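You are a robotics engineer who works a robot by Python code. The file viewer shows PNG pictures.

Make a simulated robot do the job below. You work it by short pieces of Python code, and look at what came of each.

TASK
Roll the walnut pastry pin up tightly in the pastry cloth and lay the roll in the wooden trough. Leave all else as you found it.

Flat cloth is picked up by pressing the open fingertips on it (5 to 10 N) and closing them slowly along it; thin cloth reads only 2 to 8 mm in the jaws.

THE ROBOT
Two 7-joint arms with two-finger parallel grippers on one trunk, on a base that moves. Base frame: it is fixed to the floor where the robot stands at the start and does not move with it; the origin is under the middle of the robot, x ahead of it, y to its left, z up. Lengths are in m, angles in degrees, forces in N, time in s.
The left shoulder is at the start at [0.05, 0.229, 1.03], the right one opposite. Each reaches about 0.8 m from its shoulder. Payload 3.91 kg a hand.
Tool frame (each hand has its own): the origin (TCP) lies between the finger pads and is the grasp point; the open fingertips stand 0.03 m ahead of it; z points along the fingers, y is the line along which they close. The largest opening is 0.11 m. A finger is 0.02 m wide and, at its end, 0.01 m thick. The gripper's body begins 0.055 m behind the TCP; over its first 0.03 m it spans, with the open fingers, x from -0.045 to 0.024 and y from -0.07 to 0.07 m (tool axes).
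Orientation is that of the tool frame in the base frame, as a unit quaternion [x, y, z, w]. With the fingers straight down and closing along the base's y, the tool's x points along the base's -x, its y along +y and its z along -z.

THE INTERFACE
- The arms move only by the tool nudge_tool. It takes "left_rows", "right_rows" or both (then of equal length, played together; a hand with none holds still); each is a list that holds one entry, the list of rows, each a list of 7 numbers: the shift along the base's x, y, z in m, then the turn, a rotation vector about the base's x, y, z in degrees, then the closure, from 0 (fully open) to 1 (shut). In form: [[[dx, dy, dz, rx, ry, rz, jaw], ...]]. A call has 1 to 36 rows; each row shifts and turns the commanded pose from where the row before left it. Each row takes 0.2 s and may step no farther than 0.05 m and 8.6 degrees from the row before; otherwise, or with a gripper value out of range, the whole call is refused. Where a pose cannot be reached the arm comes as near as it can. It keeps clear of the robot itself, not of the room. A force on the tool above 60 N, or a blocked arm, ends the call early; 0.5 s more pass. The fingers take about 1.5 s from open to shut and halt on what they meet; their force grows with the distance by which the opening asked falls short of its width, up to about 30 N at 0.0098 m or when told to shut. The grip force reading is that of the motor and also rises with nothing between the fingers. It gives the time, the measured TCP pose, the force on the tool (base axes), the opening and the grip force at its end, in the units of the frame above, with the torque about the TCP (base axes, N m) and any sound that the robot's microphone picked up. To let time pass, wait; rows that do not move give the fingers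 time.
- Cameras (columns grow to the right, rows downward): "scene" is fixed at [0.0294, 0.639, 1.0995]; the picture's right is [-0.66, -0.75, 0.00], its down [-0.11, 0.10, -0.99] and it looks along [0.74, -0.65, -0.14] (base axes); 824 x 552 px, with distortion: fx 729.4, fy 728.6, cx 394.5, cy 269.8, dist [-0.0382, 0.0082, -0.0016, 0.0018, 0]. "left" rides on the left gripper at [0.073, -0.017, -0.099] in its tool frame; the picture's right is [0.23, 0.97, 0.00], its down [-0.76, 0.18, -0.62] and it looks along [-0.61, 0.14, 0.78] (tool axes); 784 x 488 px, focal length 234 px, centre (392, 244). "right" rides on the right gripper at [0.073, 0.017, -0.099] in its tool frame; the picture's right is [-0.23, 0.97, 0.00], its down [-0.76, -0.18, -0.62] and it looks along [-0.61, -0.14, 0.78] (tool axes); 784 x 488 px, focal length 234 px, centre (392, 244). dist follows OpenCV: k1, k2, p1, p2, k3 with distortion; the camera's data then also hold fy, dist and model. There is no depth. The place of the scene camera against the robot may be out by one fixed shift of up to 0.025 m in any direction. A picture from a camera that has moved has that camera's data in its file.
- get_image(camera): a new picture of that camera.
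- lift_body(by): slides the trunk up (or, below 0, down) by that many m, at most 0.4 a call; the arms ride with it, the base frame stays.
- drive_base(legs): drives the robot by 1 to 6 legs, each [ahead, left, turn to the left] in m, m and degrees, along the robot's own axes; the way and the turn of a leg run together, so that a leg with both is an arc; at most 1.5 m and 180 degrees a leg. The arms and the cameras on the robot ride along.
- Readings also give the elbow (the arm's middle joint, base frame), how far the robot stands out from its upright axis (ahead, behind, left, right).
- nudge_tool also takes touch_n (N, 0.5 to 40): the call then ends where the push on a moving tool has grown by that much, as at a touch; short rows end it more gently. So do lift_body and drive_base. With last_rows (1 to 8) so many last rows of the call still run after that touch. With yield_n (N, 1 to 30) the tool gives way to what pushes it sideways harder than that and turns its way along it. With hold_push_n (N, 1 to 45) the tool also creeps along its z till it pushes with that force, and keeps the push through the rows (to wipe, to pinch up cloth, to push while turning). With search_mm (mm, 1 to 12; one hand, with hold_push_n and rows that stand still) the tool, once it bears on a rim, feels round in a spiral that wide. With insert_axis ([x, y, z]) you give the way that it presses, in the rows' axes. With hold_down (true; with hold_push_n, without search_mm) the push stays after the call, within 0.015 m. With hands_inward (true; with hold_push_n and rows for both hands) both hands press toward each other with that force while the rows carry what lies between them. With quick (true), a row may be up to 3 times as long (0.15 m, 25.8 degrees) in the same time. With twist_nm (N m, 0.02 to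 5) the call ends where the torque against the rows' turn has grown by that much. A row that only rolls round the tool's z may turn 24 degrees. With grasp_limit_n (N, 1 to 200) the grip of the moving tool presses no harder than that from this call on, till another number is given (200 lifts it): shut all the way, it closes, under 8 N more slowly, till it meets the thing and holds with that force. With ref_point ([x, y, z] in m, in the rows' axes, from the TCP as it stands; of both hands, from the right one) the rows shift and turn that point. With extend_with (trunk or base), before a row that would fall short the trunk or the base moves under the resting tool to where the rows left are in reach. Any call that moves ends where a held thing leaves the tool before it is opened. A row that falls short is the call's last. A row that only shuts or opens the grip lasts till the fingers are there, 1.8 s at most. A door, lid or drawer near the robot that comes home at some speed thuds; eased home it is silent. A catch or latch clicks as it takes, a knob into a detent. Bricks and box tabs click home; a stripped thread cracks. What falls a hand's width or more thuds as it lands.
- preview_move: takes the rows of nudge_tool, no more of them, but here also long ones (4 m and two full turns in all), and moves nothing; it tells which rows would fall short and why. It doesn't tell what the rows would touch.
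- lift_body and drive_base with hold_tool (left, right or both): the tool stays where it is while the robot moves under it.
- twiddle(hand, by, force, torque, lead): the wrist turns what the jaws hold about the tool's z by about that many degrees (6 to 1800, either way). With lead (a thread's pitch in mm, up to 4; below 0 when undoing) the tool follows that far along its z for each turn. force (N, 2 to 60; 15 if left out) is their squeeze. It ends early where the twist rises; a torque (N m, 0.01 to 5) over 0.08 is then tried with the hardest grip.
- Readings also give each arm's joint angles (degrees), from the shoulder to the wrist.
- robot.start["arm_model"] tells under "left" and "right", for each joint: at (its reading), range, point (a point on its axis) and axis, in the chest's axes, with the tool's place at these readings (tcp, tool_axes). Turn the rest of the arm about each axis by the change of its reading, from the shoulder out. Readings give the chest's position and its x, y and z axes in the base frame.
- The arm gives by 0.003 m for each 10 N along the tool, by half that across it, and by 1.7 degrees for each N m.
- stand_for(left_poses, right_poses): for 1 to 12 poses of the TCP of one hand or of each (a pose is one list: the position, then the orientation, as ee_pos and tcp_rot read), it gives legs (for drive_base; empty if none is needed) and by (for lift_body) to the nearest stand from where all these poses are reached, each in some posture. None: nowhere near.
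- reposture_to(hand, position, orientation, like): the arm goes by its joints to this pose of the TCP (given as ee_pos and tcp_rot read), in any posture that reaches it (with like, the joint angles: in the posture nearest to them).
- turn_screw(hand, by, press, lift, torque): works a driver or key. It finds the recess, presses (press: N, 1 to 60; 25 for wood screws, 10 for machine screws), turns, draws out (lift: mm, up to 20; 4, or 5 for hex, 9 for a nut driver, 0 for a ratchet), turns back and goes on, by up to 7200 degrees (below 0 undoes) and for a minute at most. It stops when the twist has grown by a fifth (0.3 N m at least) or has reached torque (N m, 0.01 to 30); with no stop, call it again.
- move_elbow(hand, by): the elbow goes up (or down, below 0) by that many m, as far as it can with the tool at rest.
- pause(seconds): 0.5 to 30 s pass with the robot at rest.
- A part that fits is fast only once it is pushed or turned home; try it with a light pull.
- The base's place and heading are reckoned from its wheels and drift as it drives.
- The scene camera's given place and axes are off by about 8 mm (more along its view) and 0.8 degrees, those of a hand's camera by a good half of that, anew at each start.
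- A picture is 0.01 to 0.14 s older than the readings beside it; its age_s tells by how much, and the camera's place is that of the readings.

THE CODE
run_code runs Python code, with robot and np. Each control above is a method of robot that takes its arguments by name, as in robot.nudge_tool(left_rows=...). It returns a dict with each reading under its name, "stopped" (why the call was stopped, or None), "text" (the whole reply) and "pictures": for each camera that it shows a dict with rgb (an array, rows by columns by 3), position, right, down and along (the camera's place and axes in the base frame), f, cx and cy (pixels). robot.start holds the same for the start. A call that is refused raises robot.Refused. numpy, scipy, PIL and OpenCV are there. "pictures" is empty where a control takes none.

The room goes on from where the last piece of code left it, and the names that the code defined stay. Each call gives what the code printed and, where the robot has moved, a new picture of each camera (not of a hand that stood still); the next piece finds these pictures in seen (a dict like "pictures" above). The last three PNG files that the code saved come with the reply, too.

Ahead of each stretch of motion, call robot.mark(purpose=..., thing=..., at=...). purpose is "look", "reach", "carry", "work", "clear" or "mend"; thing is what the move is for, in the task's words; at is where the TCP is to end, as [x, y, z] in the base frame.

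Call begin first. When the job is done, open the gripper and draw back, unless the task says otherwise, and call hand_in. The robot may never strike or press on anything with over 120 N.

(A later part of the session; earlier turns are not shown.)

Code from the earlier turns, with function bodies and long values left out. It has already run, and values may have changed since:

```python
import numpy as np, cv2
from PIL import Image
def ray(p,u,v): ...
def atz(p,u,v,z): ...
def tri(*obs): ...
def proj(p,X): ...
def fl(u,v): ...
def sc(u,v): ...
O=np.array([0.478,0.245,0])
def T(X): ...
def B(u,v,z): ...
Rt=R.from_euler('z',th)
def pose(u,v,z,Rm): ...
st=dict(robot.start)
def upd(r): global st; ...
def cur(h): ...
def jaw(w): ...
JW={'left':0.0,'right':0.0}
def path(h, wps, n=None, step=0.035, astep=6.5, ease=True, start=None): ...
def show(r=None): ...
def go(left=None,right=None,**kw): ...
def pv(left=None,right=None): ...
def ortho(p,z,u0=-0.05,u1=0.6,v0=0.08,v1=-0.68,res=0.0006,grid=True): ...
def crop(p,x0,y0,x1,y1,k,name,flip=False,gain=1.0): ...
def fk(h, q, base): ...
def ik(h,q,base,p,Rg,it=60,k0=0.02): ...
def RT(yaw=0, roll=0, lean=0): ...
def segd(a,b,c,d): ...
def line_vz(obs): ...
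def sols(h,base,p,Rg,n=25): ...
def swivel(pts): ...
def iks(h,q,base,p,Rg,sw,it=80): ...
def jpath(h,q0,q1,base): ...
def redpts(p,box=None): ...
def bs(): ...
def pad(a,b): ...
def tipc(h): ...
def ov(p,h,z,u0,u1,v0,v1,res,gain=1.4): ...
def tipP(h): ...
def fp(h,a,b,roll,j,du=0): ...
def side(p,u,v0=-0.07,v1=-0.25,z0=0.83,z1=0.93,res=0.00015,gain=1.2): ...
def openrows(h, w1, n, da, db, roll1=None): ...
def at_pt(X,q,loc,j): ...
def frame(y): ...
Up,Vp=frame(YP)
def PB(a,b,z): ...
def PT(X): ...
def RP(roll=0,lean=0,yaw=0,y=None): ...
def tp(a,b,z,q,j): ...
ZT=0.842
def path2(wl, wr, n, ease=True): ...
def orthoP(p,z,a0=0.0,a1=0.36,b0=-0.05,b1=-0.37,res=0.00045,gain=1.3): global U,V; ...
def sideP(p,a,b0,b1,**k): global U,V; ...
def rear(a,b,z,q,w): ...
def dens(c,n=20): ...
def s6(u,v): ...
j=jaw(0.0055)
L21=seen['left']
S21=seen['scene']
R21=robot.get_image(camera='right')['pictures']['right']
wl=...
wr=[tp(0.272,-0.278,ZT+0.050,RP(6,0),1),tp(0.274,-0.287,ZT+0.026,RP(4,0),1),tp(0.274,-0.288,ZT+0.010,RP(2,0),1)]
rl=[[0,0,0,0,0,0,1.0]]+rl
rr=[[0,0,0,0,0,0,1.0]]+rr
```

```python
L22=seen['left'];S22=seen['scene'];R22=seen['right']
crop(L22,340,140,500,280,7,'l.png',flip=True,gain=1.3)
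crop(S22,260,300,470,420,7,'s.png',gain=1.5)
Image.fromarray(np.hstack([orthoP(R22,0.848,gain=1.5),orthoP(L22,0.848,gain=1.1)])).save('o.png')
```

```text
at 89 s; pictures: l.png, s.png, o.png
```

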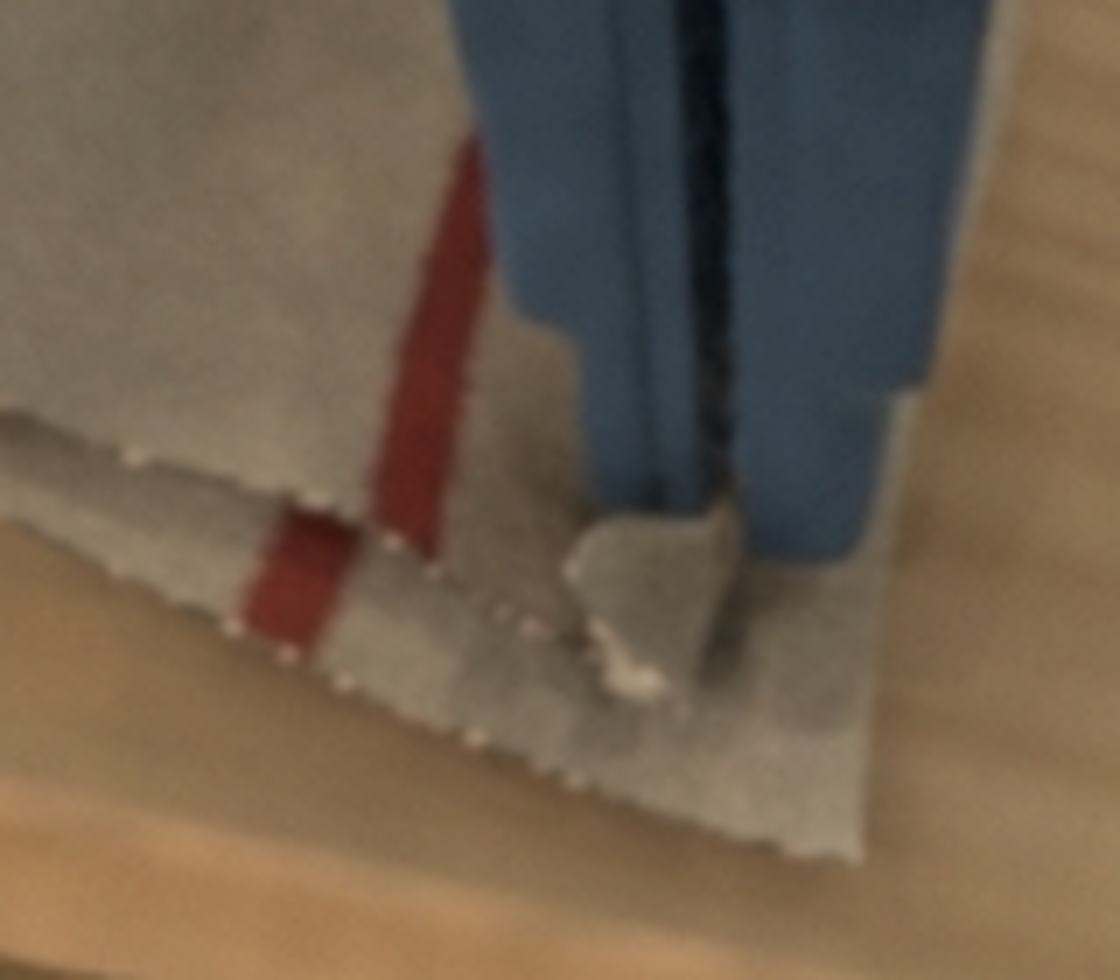

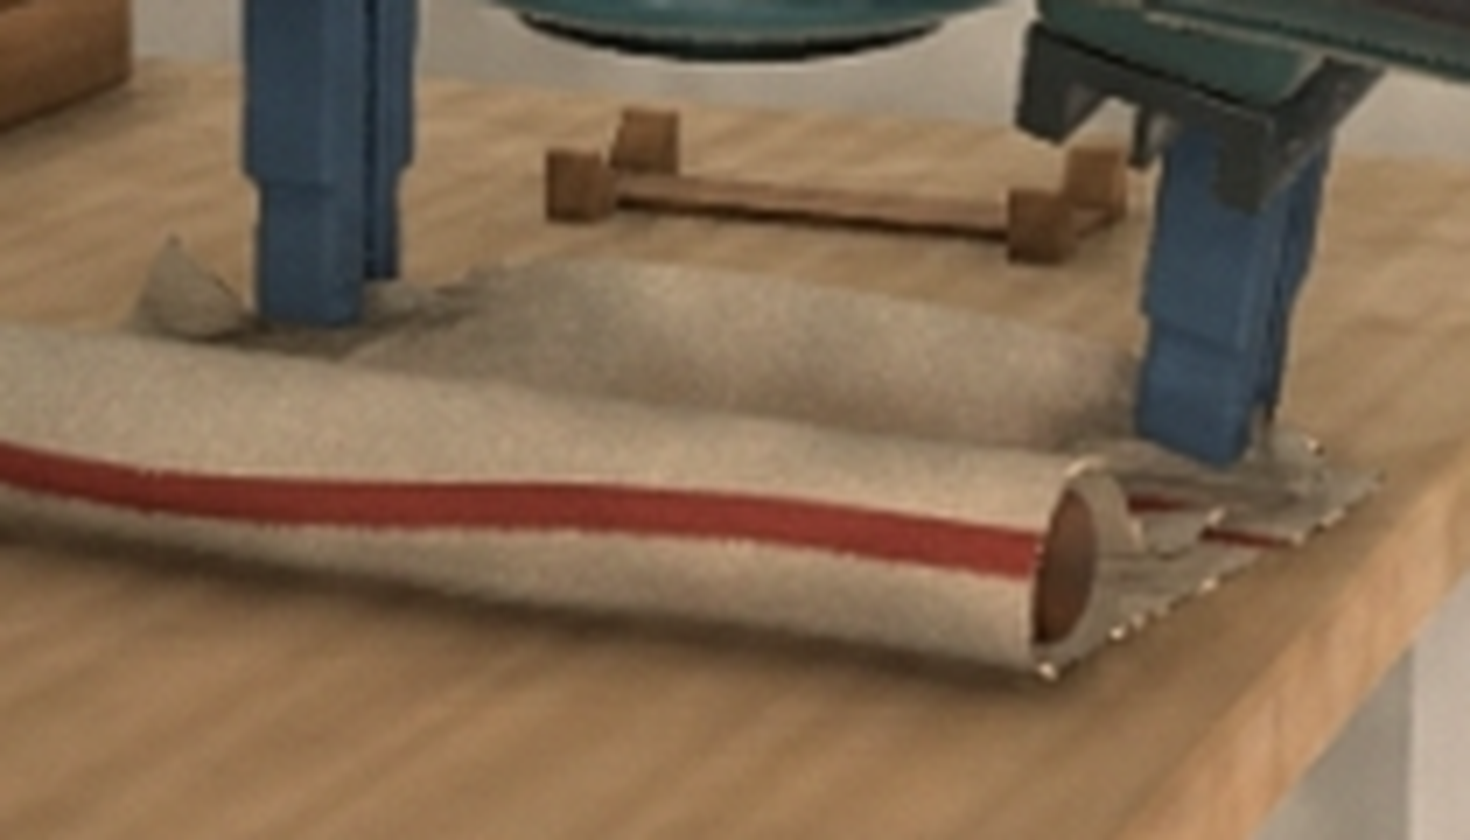

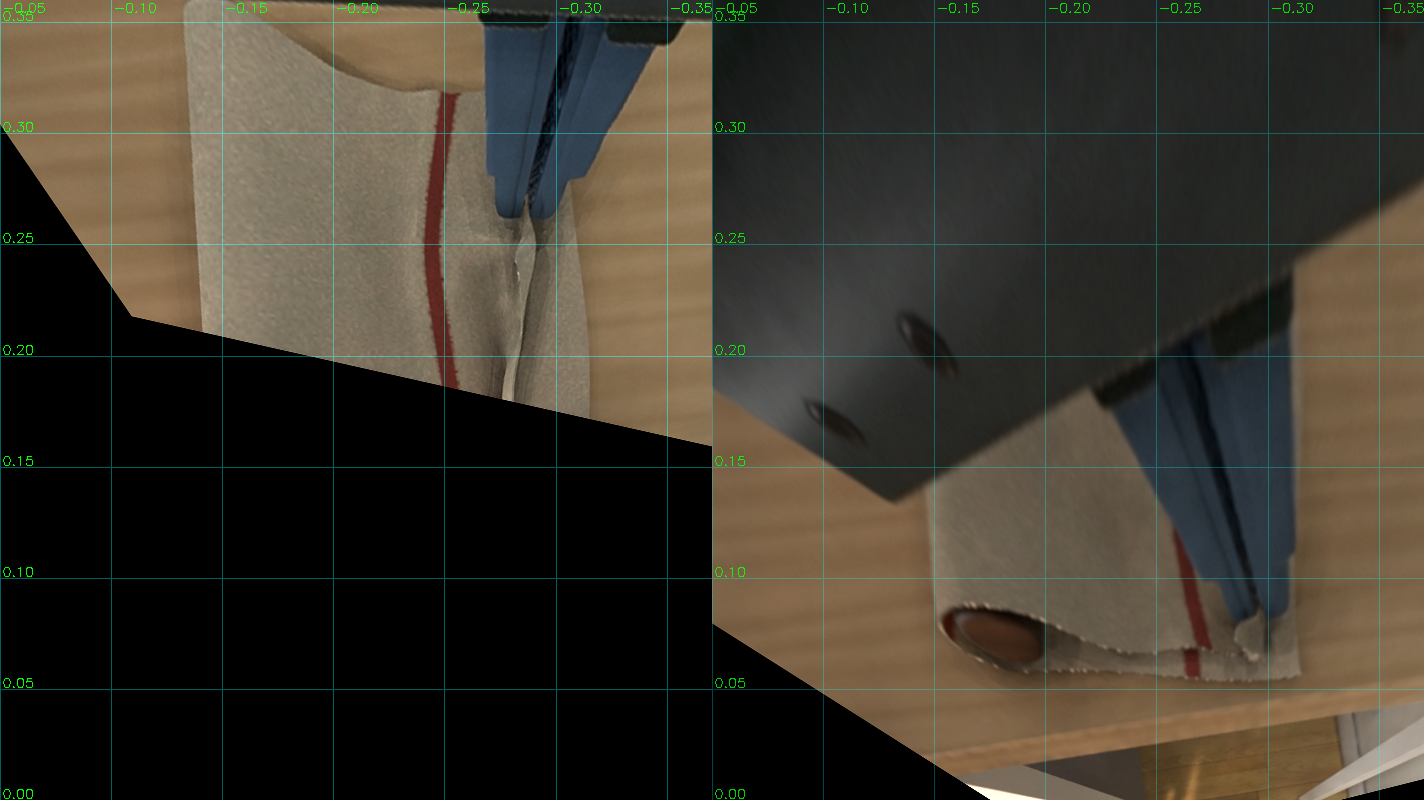

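```python
wl=[tp(0.085,-0.310,ZT+0.010,RP(-17,14),1),tp(0.085,-0.318,ZT+0.009,RP(-19,14),1),rear(0.085,-0.324,ZT+0.008,RP(-23,14),0.016),rear(0.083,-0.334,ZT+0.012,RP(-27,14),0.028),rear(0.075,-0.330,ZT+0.04,RP(-25,14),0.03)]
wr=[tp(0.275,-0.296,ZT+0.011,RP(9,0),1),tp(0.275,-0.301,ZT+0.011,RP(15,0),1),rear(0.275,-0.307,ZT+0.016,RP(15,0),0.016),rear(0.275,-0.317,ZT+0.022,RP(15,0),0.028),rear(0.272,-0.322,ZT+0.05,RP(15,0),0.03)]
rl,rr=path2(wl,wr,14);pv(left=rl,right=rr)
r=go(left=rl,right=rr)
```

```text
every row is in reach
stopped: None
left T [ 0.009 -0.337  0.915] z-axis [ 0.16 -0.45 -0.88] F [ 0.5  0.5 -0.7] w 0.0296 g 0.1 elb [-0.015  0.048  1.046] [93.4, -21.4, -82.4, 74.1, 79.1, -71.4, 89.7]
right T [ 0.209 -0.387  0.918] z-axis [ 0.04  0.25 -0.97] F [ 0.4 -0.3  0.2] w 0.0296 g 0.0 elb [-0.086 -0.516  1.061] [99.1, 52.3, -90.9, 71.0, -73.9, 90.5, -149.5]
at 93 s; pictures: scene, right, left
```

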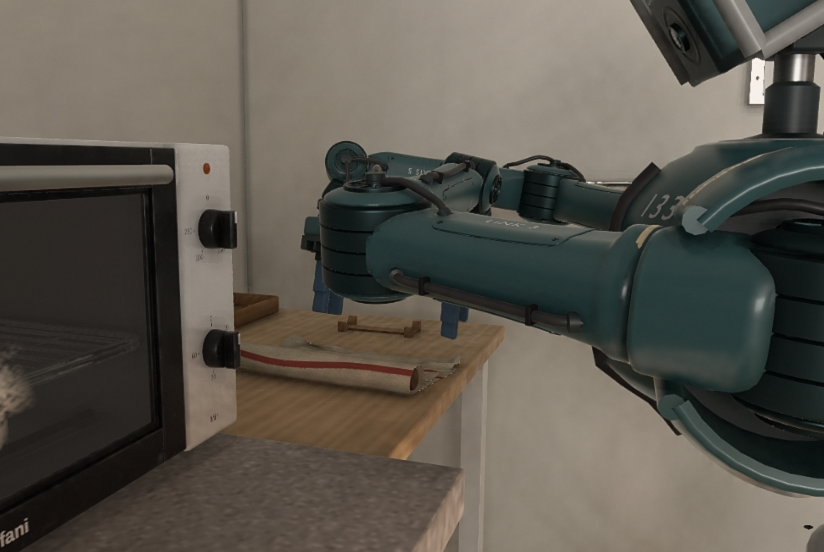

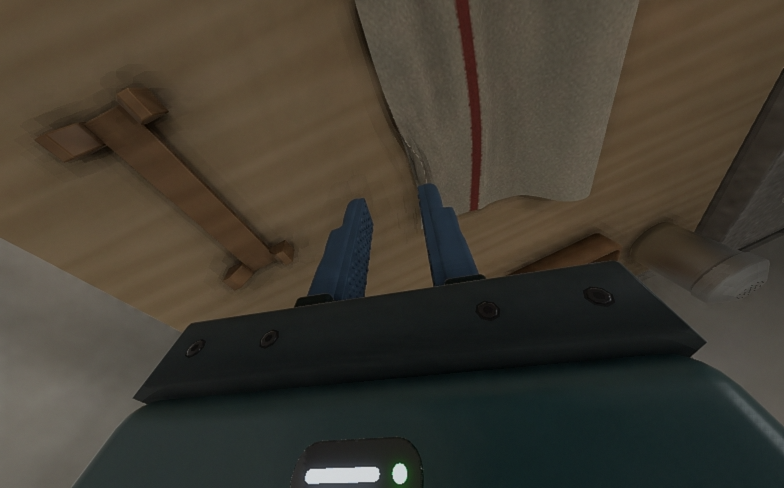

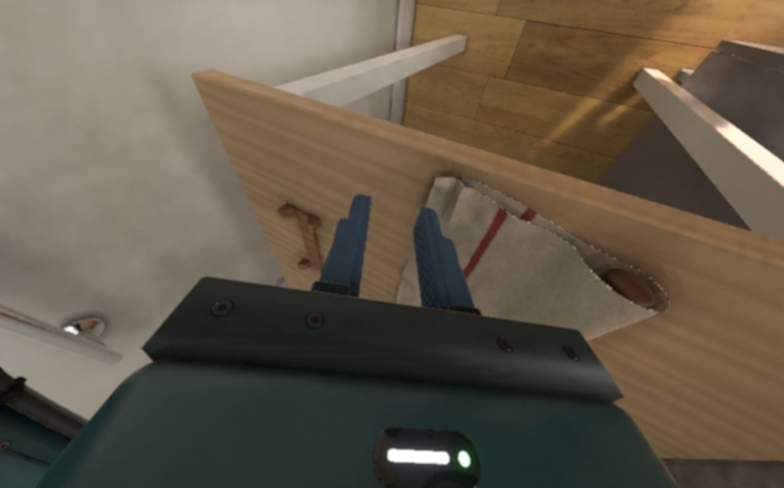

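```python
L23=seen['left'];S23=seen['scene'];R23=seen['right']
crop(S23,230,310,480,420,6,'s.png',gain=1.5)
Image.fromarray(np.hstack([orthoP(R23,0.845,gain=1.5),orthoP(L23,0.845,gain=1.1)])).save('o.png')
def tangent_center(p,u,v,zc,r,side=1):
    # cylinder along Up with centre height zc; pixel on its silhouette
    o,d=ray(p,u,v);ob,oz=(o-O)@Vp,o[2];db,dz=d@Vp,d[2];n=np.hypot(db,dz)
    t=(zc-oz)/dz;b=ob+t*db;a=(o-O)@Up+t*(d@Up)
    return round(a,3),round(b-side*r*n/abs(dz),4)
for u,v in[(638,0),(615,90),(592,190)]: print('R',tangent_center(R23,u,v,0.860,0.0185))
for u,v in[(660,311),(625,327),(595,340)]: print('L',tangent_center(L23,u,v,0.860,0.0185))
print('pin end',PT(atz(L23,631,287,0.859)))
```

```text
R (np.float64(0.206), np.float64(-0.1873))
R (np.float64(0.254), np.float64(-0.1848))
R (np.float64(0.336), np.float64(-0.1776))
L (np.float64(0.069), np.float64(-0.2023))
L (np.float64(0.093), np.float64(-0.1993))
L (np.float64(0.119), np.float64(-0.1966))
pin end [ 0.0642 -0.1978  0.859 ]
at 93 s; pictures: s.png, o.png
```

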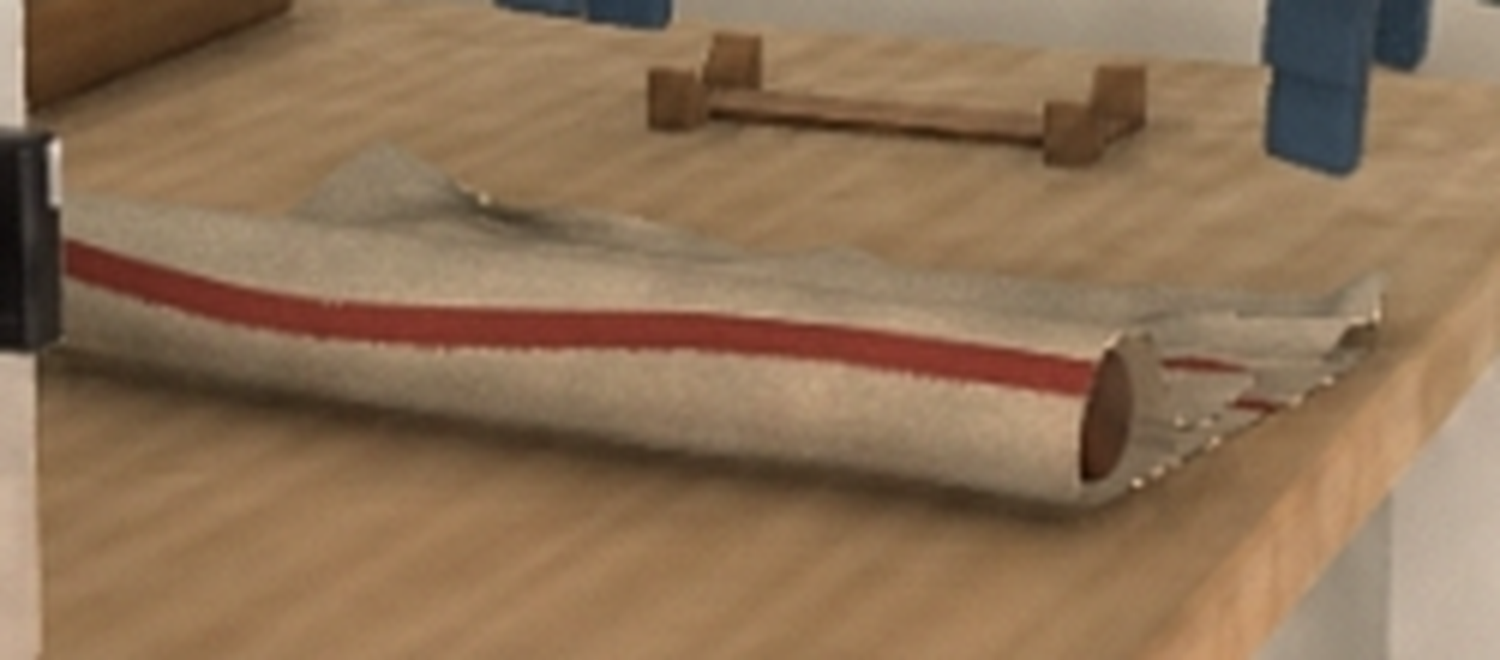

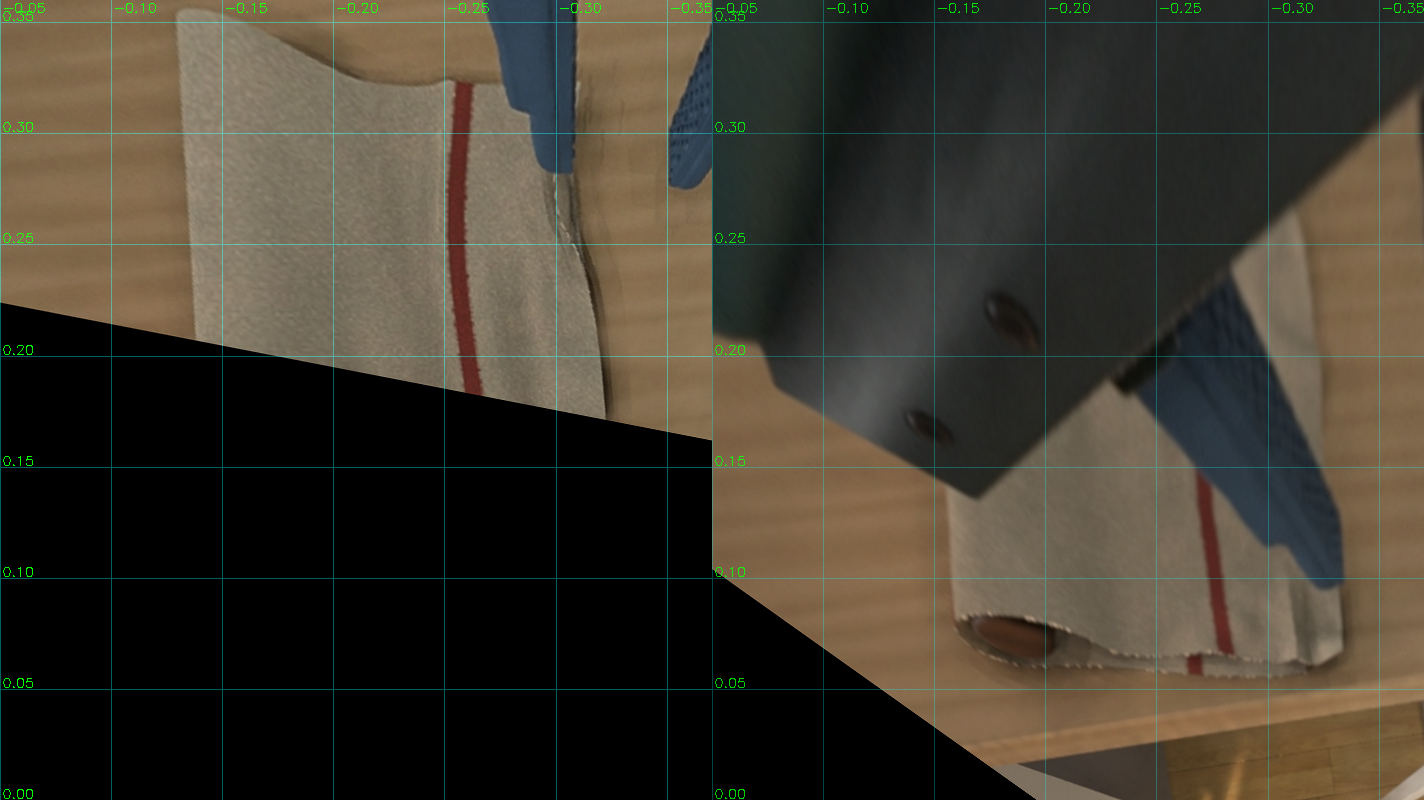

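```python
Cw=PB(0.19,-0.189,0.8595)
YP=-5.5;Up,Vp=frame(YP);print(PT(Cw));A0,B0,_=PT(Cw)
BETA=22.;WS=0.095;JS=jaw(WS)
QS=RP(90-BETA,0,-90)
NS=QS.apply([1,0,0]);print(NS@Up,NS@Vp,NS[2],QS.apply([0,1,0])@Up)
def palm(a,b,zc,Rr_,s,gap=0.0):
    return PB(a,b,zc)-QS.apply([-0.01-Rr_-gap,0,0.03-s])
pS=palm(A0,B0,0.8595,0.0185,0.004,0.006);print(T(pS))
robot.mark(purpose='reach',thing='walnut pastry pin',at=list(pS))
wl=[(B(-0.01,-0.27,0.945),RT(-7,-15,22),jaw(0.02)),(B(-0.025,-0.16,0.94),RT(-3,-5,31),jaw(0.01)),(B(-0.03,-0.08,0.925),RT(0,0,35),jaw(0.005))]
wr=[(B(0.19,-0.35,0.945),RP(30,0,-30),jaw(0.06)),(B(0.165,-0.28,0.94),RP(56,0,-72),JS),(pS,QS,JS)]
rl,rr=path2(wl,wr,22);pv(left=rl,right=rr)
r=go(left=rl,right=rr)
```

```text
[ 0.1746 -0.2033  0.8595]
-1.685529185097568e-16 0.37460659341591196 0.9271838545667875 1.0000000000000002
[ 0.153 -0.23   0.901]
every row is in reach
stopped: None
left T [-0.029 -0.081  0.926] z-axis [ 0.57  0.   -0.82] F [-0.5  0.3  0.9] w 0.0066 g 0.1 elb [-0.005  0.184  1.134] [109.7, 4.7, -90.3, 127.6, 76.9, -97.7, 121.1]
right T [ 0.153 -0.23   0.9  ] z-axis [ 0.08  0.92 -0.37] F [ 0.3 -0.2  0.3] w 0.0947 g 0.1 elb [-0.126 -0.545  1.004] [81.1, 61.8, -88.1, 93.0, -27.7, 53.5, -80.3]
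at 97 s; pictures: scene, right, left
```

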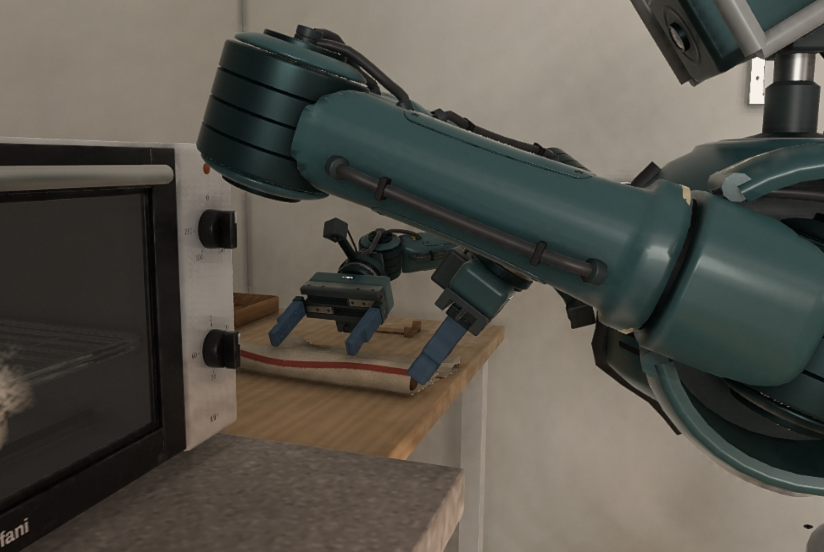

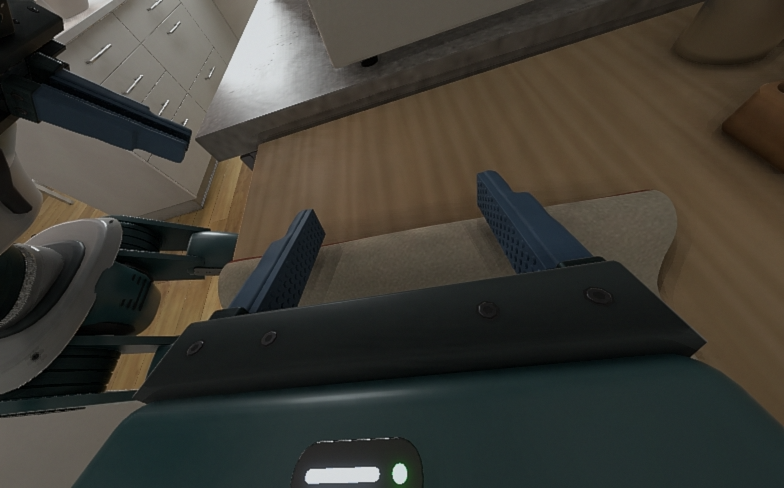

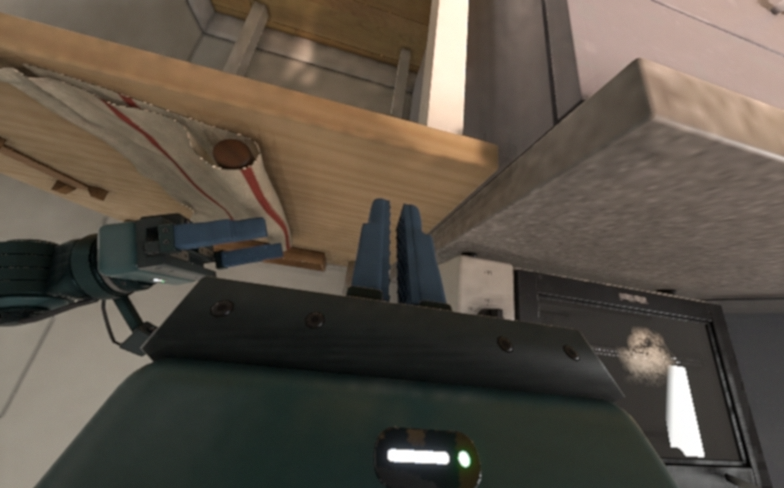

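```python
robot.mark(purpose='work',thing='walnut pastry pin',at=list(palm(A0,B0+0.05,0.8595,0.0185,0.054)))
p_before=cur('right')[0]
try:
    r=go(right=[[0,0,0,0,0,0,JS]]*4,hold_push_n=4,insert_axis=list(map(float,-NS)))
    d=cur('right')[0]-p_before;print('moved in tool axes',QS.inv().apply(d).round(4));print(r['text'])
except robot.Refused as e: print('refused',e)
```

```text
stopped: None
left T [-0.029 -0.081  0.926] z-axis [ 0.57  0.   -0.82] F [-0.6  0.4 -0.5] w 0.0066 g 0.0 elb [-0.005  0.184  1.134] [109.7, 4.7, -90.3, 127.6, 76.9, -97.7, 121.1]
right T [ 0.152 -0.232  0.894] z-axis [ 0.08  0.92 -0.37] F [-0.2  0.6  0.7] w 0.0947 g 0.1 elb [-0.127 -0.543  0.998] [80.3, 61.9, -88.0, 92.7, -27.6, 53.6, -81.2]
moved in tool axes [-0.0061 -0.0004  0.0003]
time_s: 98.5
left_ee_pos: [0.4947, 0.1609, 0.926]
left_tcp_rot: [-0.254, 0.92, 0.082, 0.288]
left_force: [-0.7, 0.0, -0.5]
left_mean force: [-0.03, 0.07, -0.07]
left_wrist_torque: [0.0, 0.0, -0.01]
left_width: 0.0066
left_finger_force: 0.0
left_joint angles: [109.7, 4.7, -90.3, 127.6, 76.9, -97.7, 121.1]
left_elbow: [0.3777, 0.3999, 1.1341]
right_ee_pos: [0.7285, 0.1256, 0.8944]
right_tcp_rot: [0.44, 0.702, 0.295, -0.476]
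right_force: [-0.5, 0.4, 0.7]
right_mean force: [0.01, -0.02, -0.18]
right_wrist_torque: [0.0, -0.04, 0.0]
right_width: 0.0947
right_finger_force: 0.1
right_joint angles: [80.3, 61.9, -88.0, 92.7, -27.6, 53.6, -81.2]
right_elbow: [0.6514, -0.2846, 0.998]
right joints allow a turn about the tool's z of: [280.0, -100.0]
trunk travel left (down, up): [-0.248, 0.255]
robot x, y, heading: [0.2076, 0.0199, 31.7]
stands out: [0.558, 0.295, 0.296, 0.554]
chest position: [0.2132, 0.019, 1.0282]
chest axes: [[0.8493, 0.5279, 0.0], [-0.5279, 0.8493, 0.0], [0.0, 0.0, 1.0]]
stops so far: 1
at 99 s; pictures: scene, right
```

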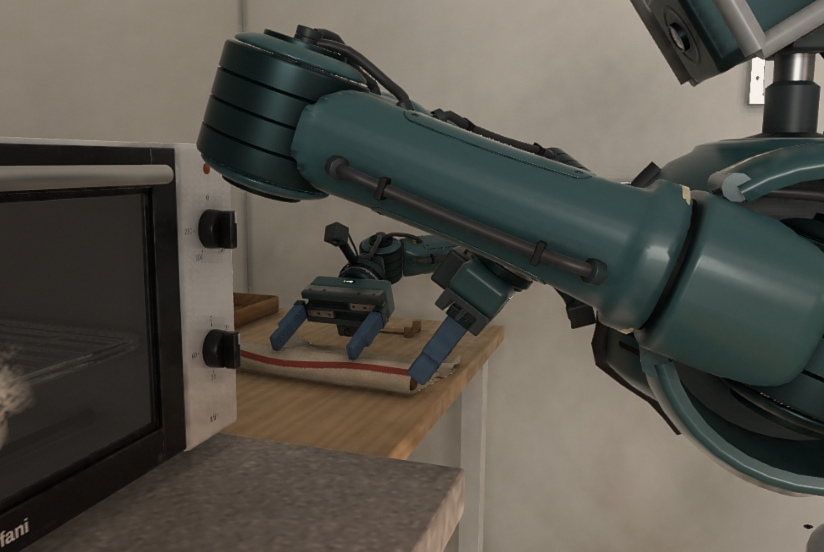

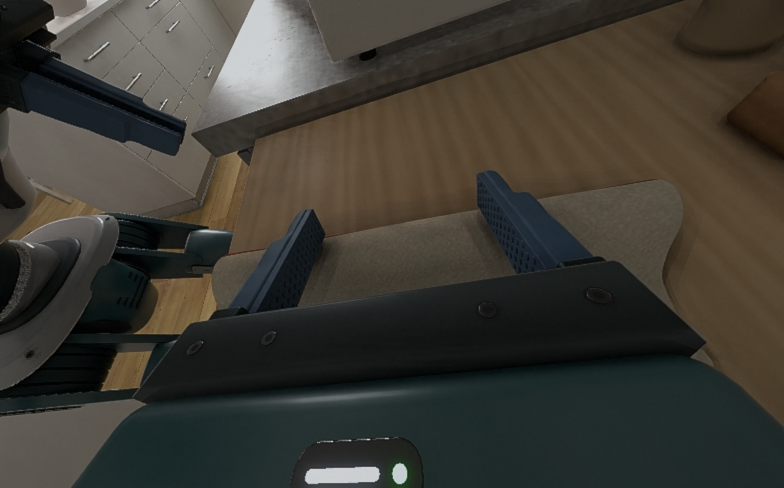

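```python
def stroke(delta,n=13,pre=3,F=4.0):
    w=np.ones(n);w[0]=w[-1]=0.35;w[1]=w[-2]=0.75;w/=w.sum()
    D=delta*(Vp+QS.apply([0,0,1]))
    rows=[[0,0,0,0,0,0,JS]]*pre+[[*map(float,D*x),0,0,0,JS] for x in w]
    p0=cur('right')[0]
    r=go(right=rows,hold_push_n=F,insert_axis=list(map(float,-NS)))
    print('creep',QS.inv().apply(cur('right')[0]-p0-D).round(4),'torque',Rt.inv().apply(st['right_wrist_torque']).round(2))
    return r
r=stroke(0.049)
Lq=robot.get_image(camera='left')['pictures']['left']
crop(Lq,0,40,400,300,4,'l.png',flip=True,gain=1.2)
```

```text
stopped: None
left T [-0.03  -0.08   0.926] z-axis [ 0.57  0.   -0.82] F [-0.2  0.5  0.3] w 0.0066 g 0.2 elb [-0.005  0.184  1.134] [109.7, 4.7, -90.3, 127.6, 76.9, -97.7, 121.1]
right T [ 0.161 -0.14   0.874] z-axis [ 0.09  0.92 -0.38] F [0.7 2.3 7.5] w 0.0947 g 0.1 elb [-0.082 -0.509  0.986] [79.0, 50.6, -89.5, 93.8, -32.6, 41.7, -75.4]
creep [-0.0029  0.0002 -0.0004] torque [-0.2   0.16 -0.02]
at 102 s; pictures: scene, right, l.png
```

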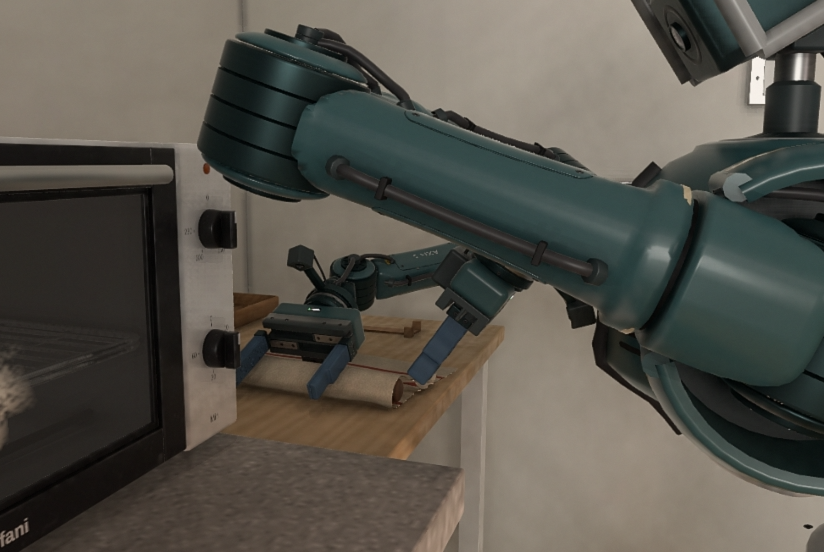

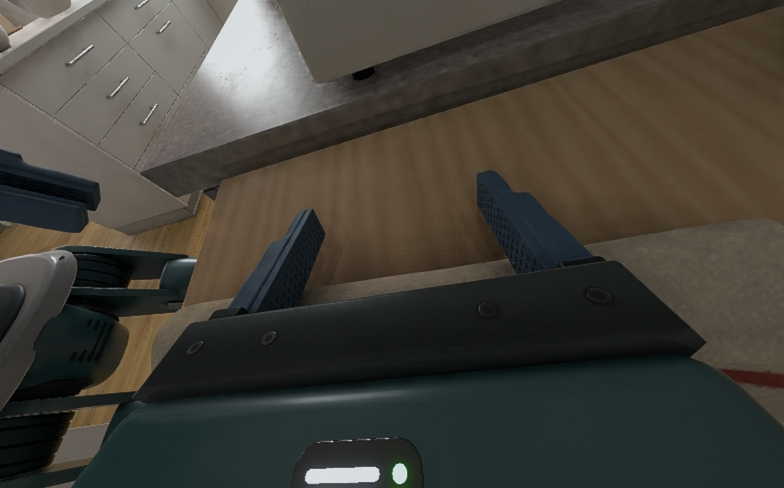

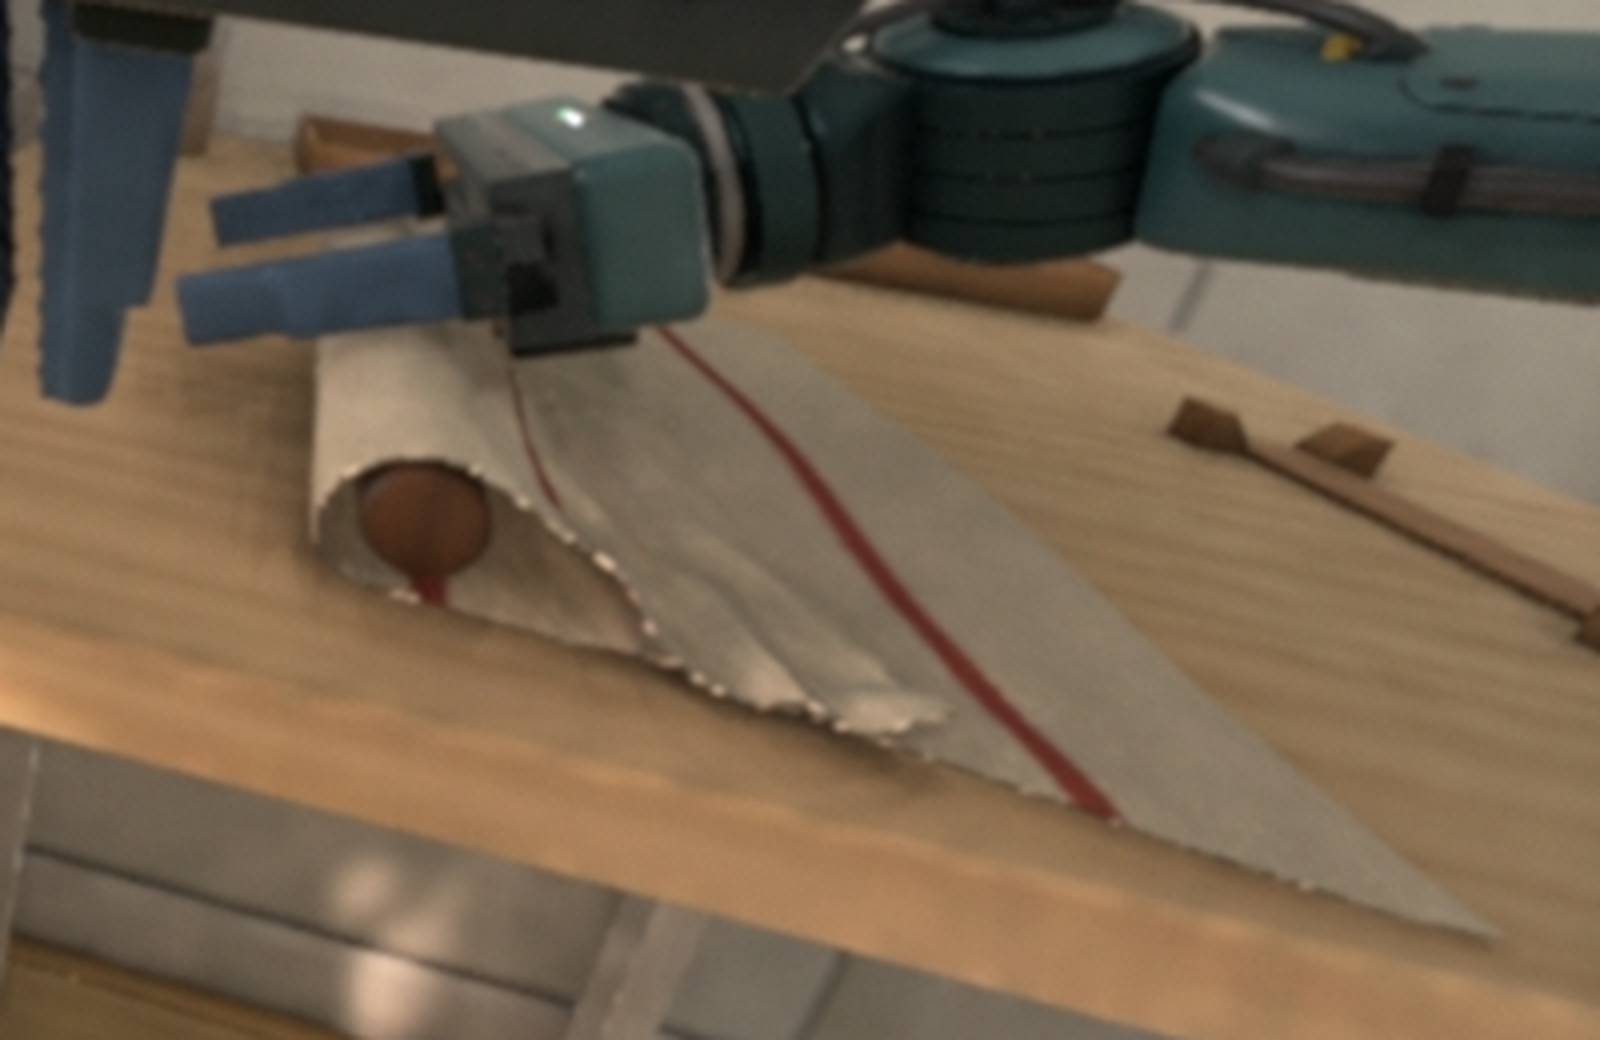

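```python
def lq(u,v,x0=0,y0=40,x1=400,y1=300,k=4): return (x1-u/k-.5,y1-v/k-.5)
def ata(p,u,v,a):
    o,d=ray(p,u,v);return PT(o+d*(a-(o-O)@Up)/(d@Up))
print('pin end',PT(atz(Lq,*lq(425,520),0.859)),ata(Lq,*lq(425,520),A0-0.125))
print('hem corner',PT(atz(Lq,*lq(950,712),0.848)),'stripe3',PT(atz(Lq,*lq(1112,820),0.843)),'tail',PT(atz(Lq,*lq(1500,935),0.843)),'mid stripe',PT(atz(Lq,*lq(432,603),0.843)))
p,q=cur('right')
# pin centre from contact geometry
loc=lambda b:q.inv().apply(PB(A0,b,0.8585)-p)
for b in(-0.165,-0.16,-0.155,-0.15): print(b,loc(b).round(4))
Image.fromarray(orthoP(Lq,0.844,0,0.35,-0.05,-0.37,0.0004,1.2)).save('o.png')
```

```text
pin end [ 0.0577 -0.1593  0.859 ] [ 0.0496 -0.1573  0.8636]
hem corner [ 0.056  -0.2578  0.848 ] stripe3 [ 0.0438 -0.2773  0.843 ] tail [ 0.0423 -0.3282  0.843 ] mid stripe [ 0.0527 -0.164   0.843 ]
-0.165 [-0.0295  0.0009 -0.0327]
-0.16 [-0.0276  0.0009 -0.0281]
-0.155 [-0.0258  0.0009 -0.0235]
-0.15 [-0.0239  0.0009 -0.0188]
at 102 s; pictures: o.png
```

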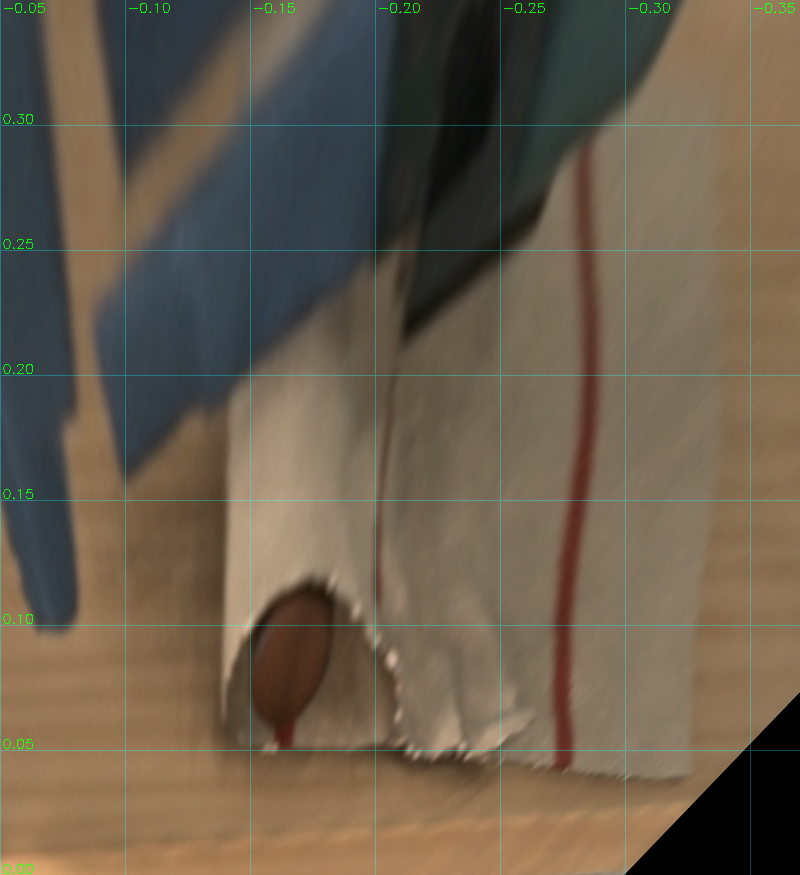

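```python
def reset(ds,lift=0.007,end=0.002,n=8,da=0.0):
    p,q=cur('right');zt=QS.apply([0,0,1])
    wp=[(p+NS*lift*0.8+zt*ds*0.04,QS,JS),(p+NS*lift+zt*ds*0.5+Up*da*0.5,QS,JS),(p+NS*lift*0.8+zt*ds*0.96+Up*da,QS,JS),(p+NS*end+zt*ds+Up*da,QS,JS)]
    rows=[[*map(float,NS*0.004),0,0,0,JS]]+path('right',wp[1:],n=n-1,step=0.01,start=(p+NS*0.004,q))
    return go(right=rows)
r=reset(-0.056)
r=stroke(0.059,n=15)
Lq=robot.get_image(camera='left')['pictures']['left']
crop(Lq,100,40,420,280,5,'l.png',flip=True,gain=1.2)
```

```text
stopped: None
left T [-0.029 -0.081  0.926] z-axis [ 0.57  0.   -0.82] F [-0.4 -0.   0.3] w 0.0066 g 0.0 elb [-0.005  0.184  1.134] [109.7, 4.7, -90.3, 127.6, 77.0, -97.7, 121.1]
right T [ 0.156 -0.192  0.894] z-axis [ 0.09  0.92 -0.37] F [-1.   0.7  0.3] w 0.0947 g 0.1 elb [-0.109 -0.535  0.994] [79.1, 57.7, -86.5, 94.5, -31.1, 48.4, -77.1]
stopped: None
left T [-0.029 -0.08   0.926] z-axis [ 0.57  0.   -0.82] F [-0.2  0.1  1.2] w 0.0066 g 0.1 elb [-0.005  0.184  1.134] [109.7, 4.7, -90.3, 127.6, 76.9, -97.7, 121.1]
right T [ 0.169 -0.084  0.869] z-axis [ 0.09  0.92 -0.39] F [-1.2 -3.3 13.3] w 0.0947 g 0.3 elb [-0.05  -0.475  0.983] [79.2, 42.2, -90.1, 91.9, -38.0, 36.1, -69.4]
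creep [-0.0043  0.0023 -0.0039] torque [-0.67  0.32 -0.01]
at 109 s; pictures: scene, right, l.png
```

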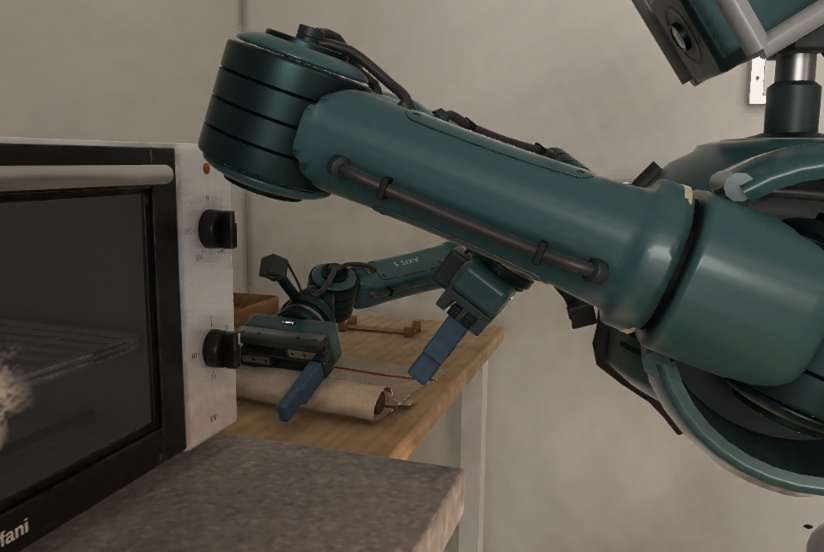

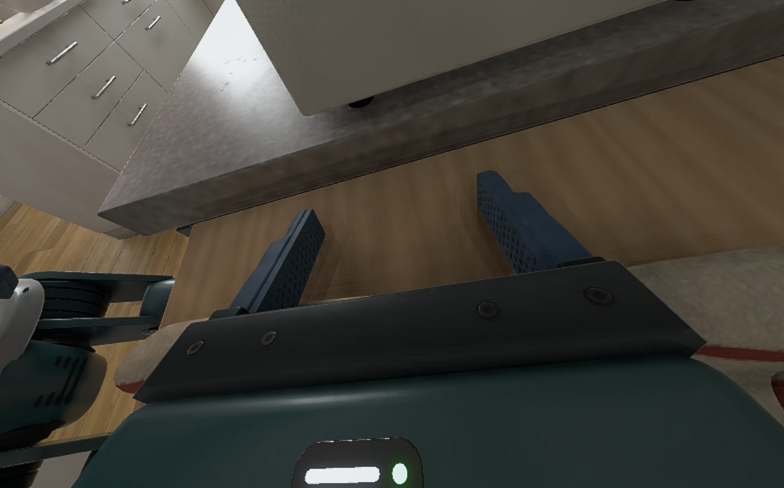

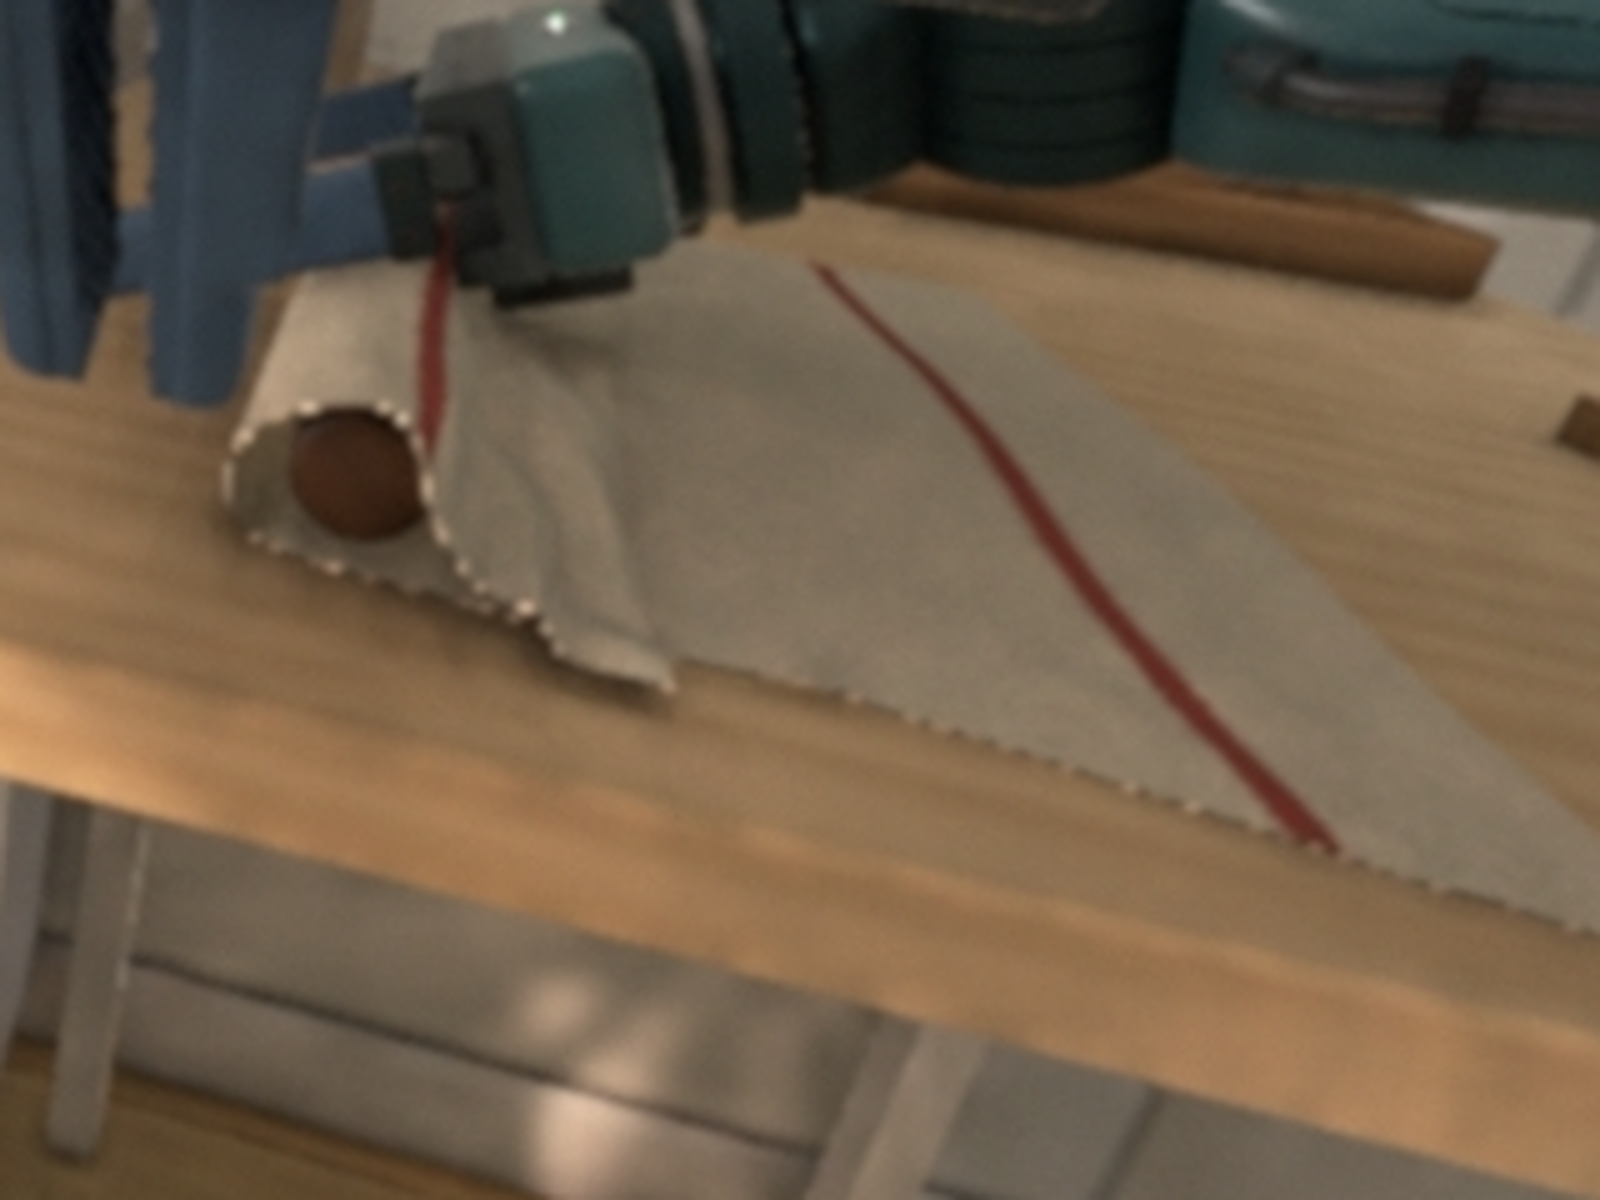

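```python
l2=lambda u,v:lq(u,v,100,40,420,280,5)
print('pin end',PT(atz(Lq,*l2(358,475),0.859)),ata(Lq,*l2(358,475),0.055))
print('hem corner',PT(atz(Lq,*l2(675,690),0.846)),'stripe3',PT(atz(Lq,*l2(1325,850),0.843)),'stripe3 far',PT(atz(Lq,*l2(818,264),0.843)))
p,q=cur('right')
for b in(-0.12,-0.115,-0.11,-0.105,-0.10): print(b,loc(b).round(4))
Image.fromarray(orthoP(Lq,0.844,0,0.35,-0.05,-0.37,0.0004,1.2)).save('o.png')
Image.fromarray(sideP(Lq,0.052,-0.07,-0.21,z0=0.83,z1=0.9,res=0.00012)).save('sd.png')
Image.fromarray(np.clip(seen['right']['rgb'][::-1,::-1]*1.5,0,255).astype(np.uint8)).resize((1568,976),Image.LANCZOS).save('r.png')
```

```text
pin end [ 0.0566 -0.1132  0.859 ] [ 0.055  -0.1132  0.8599]
hem corner [ 0.0384 -0.1678  0.846 ] stripe3 [ 0.048  -0.2612  0.843 ] stripe3 far [ 0.3178 -0.2578  0.843 ]
-0.12 [-0.0303 -0.0015 -0.0445]
-0.115 [-0.0284 -0.0015 -0.0399]
-0.11 [-0.0264 -0.0016 -0.0353]
-0.105 [-0.0245 -0.0016 -0.0307]
-0.1 [-0.0225 -0.0016 -0.0261]
at 109 s; pictures: o.png, sd.png, r.png
```

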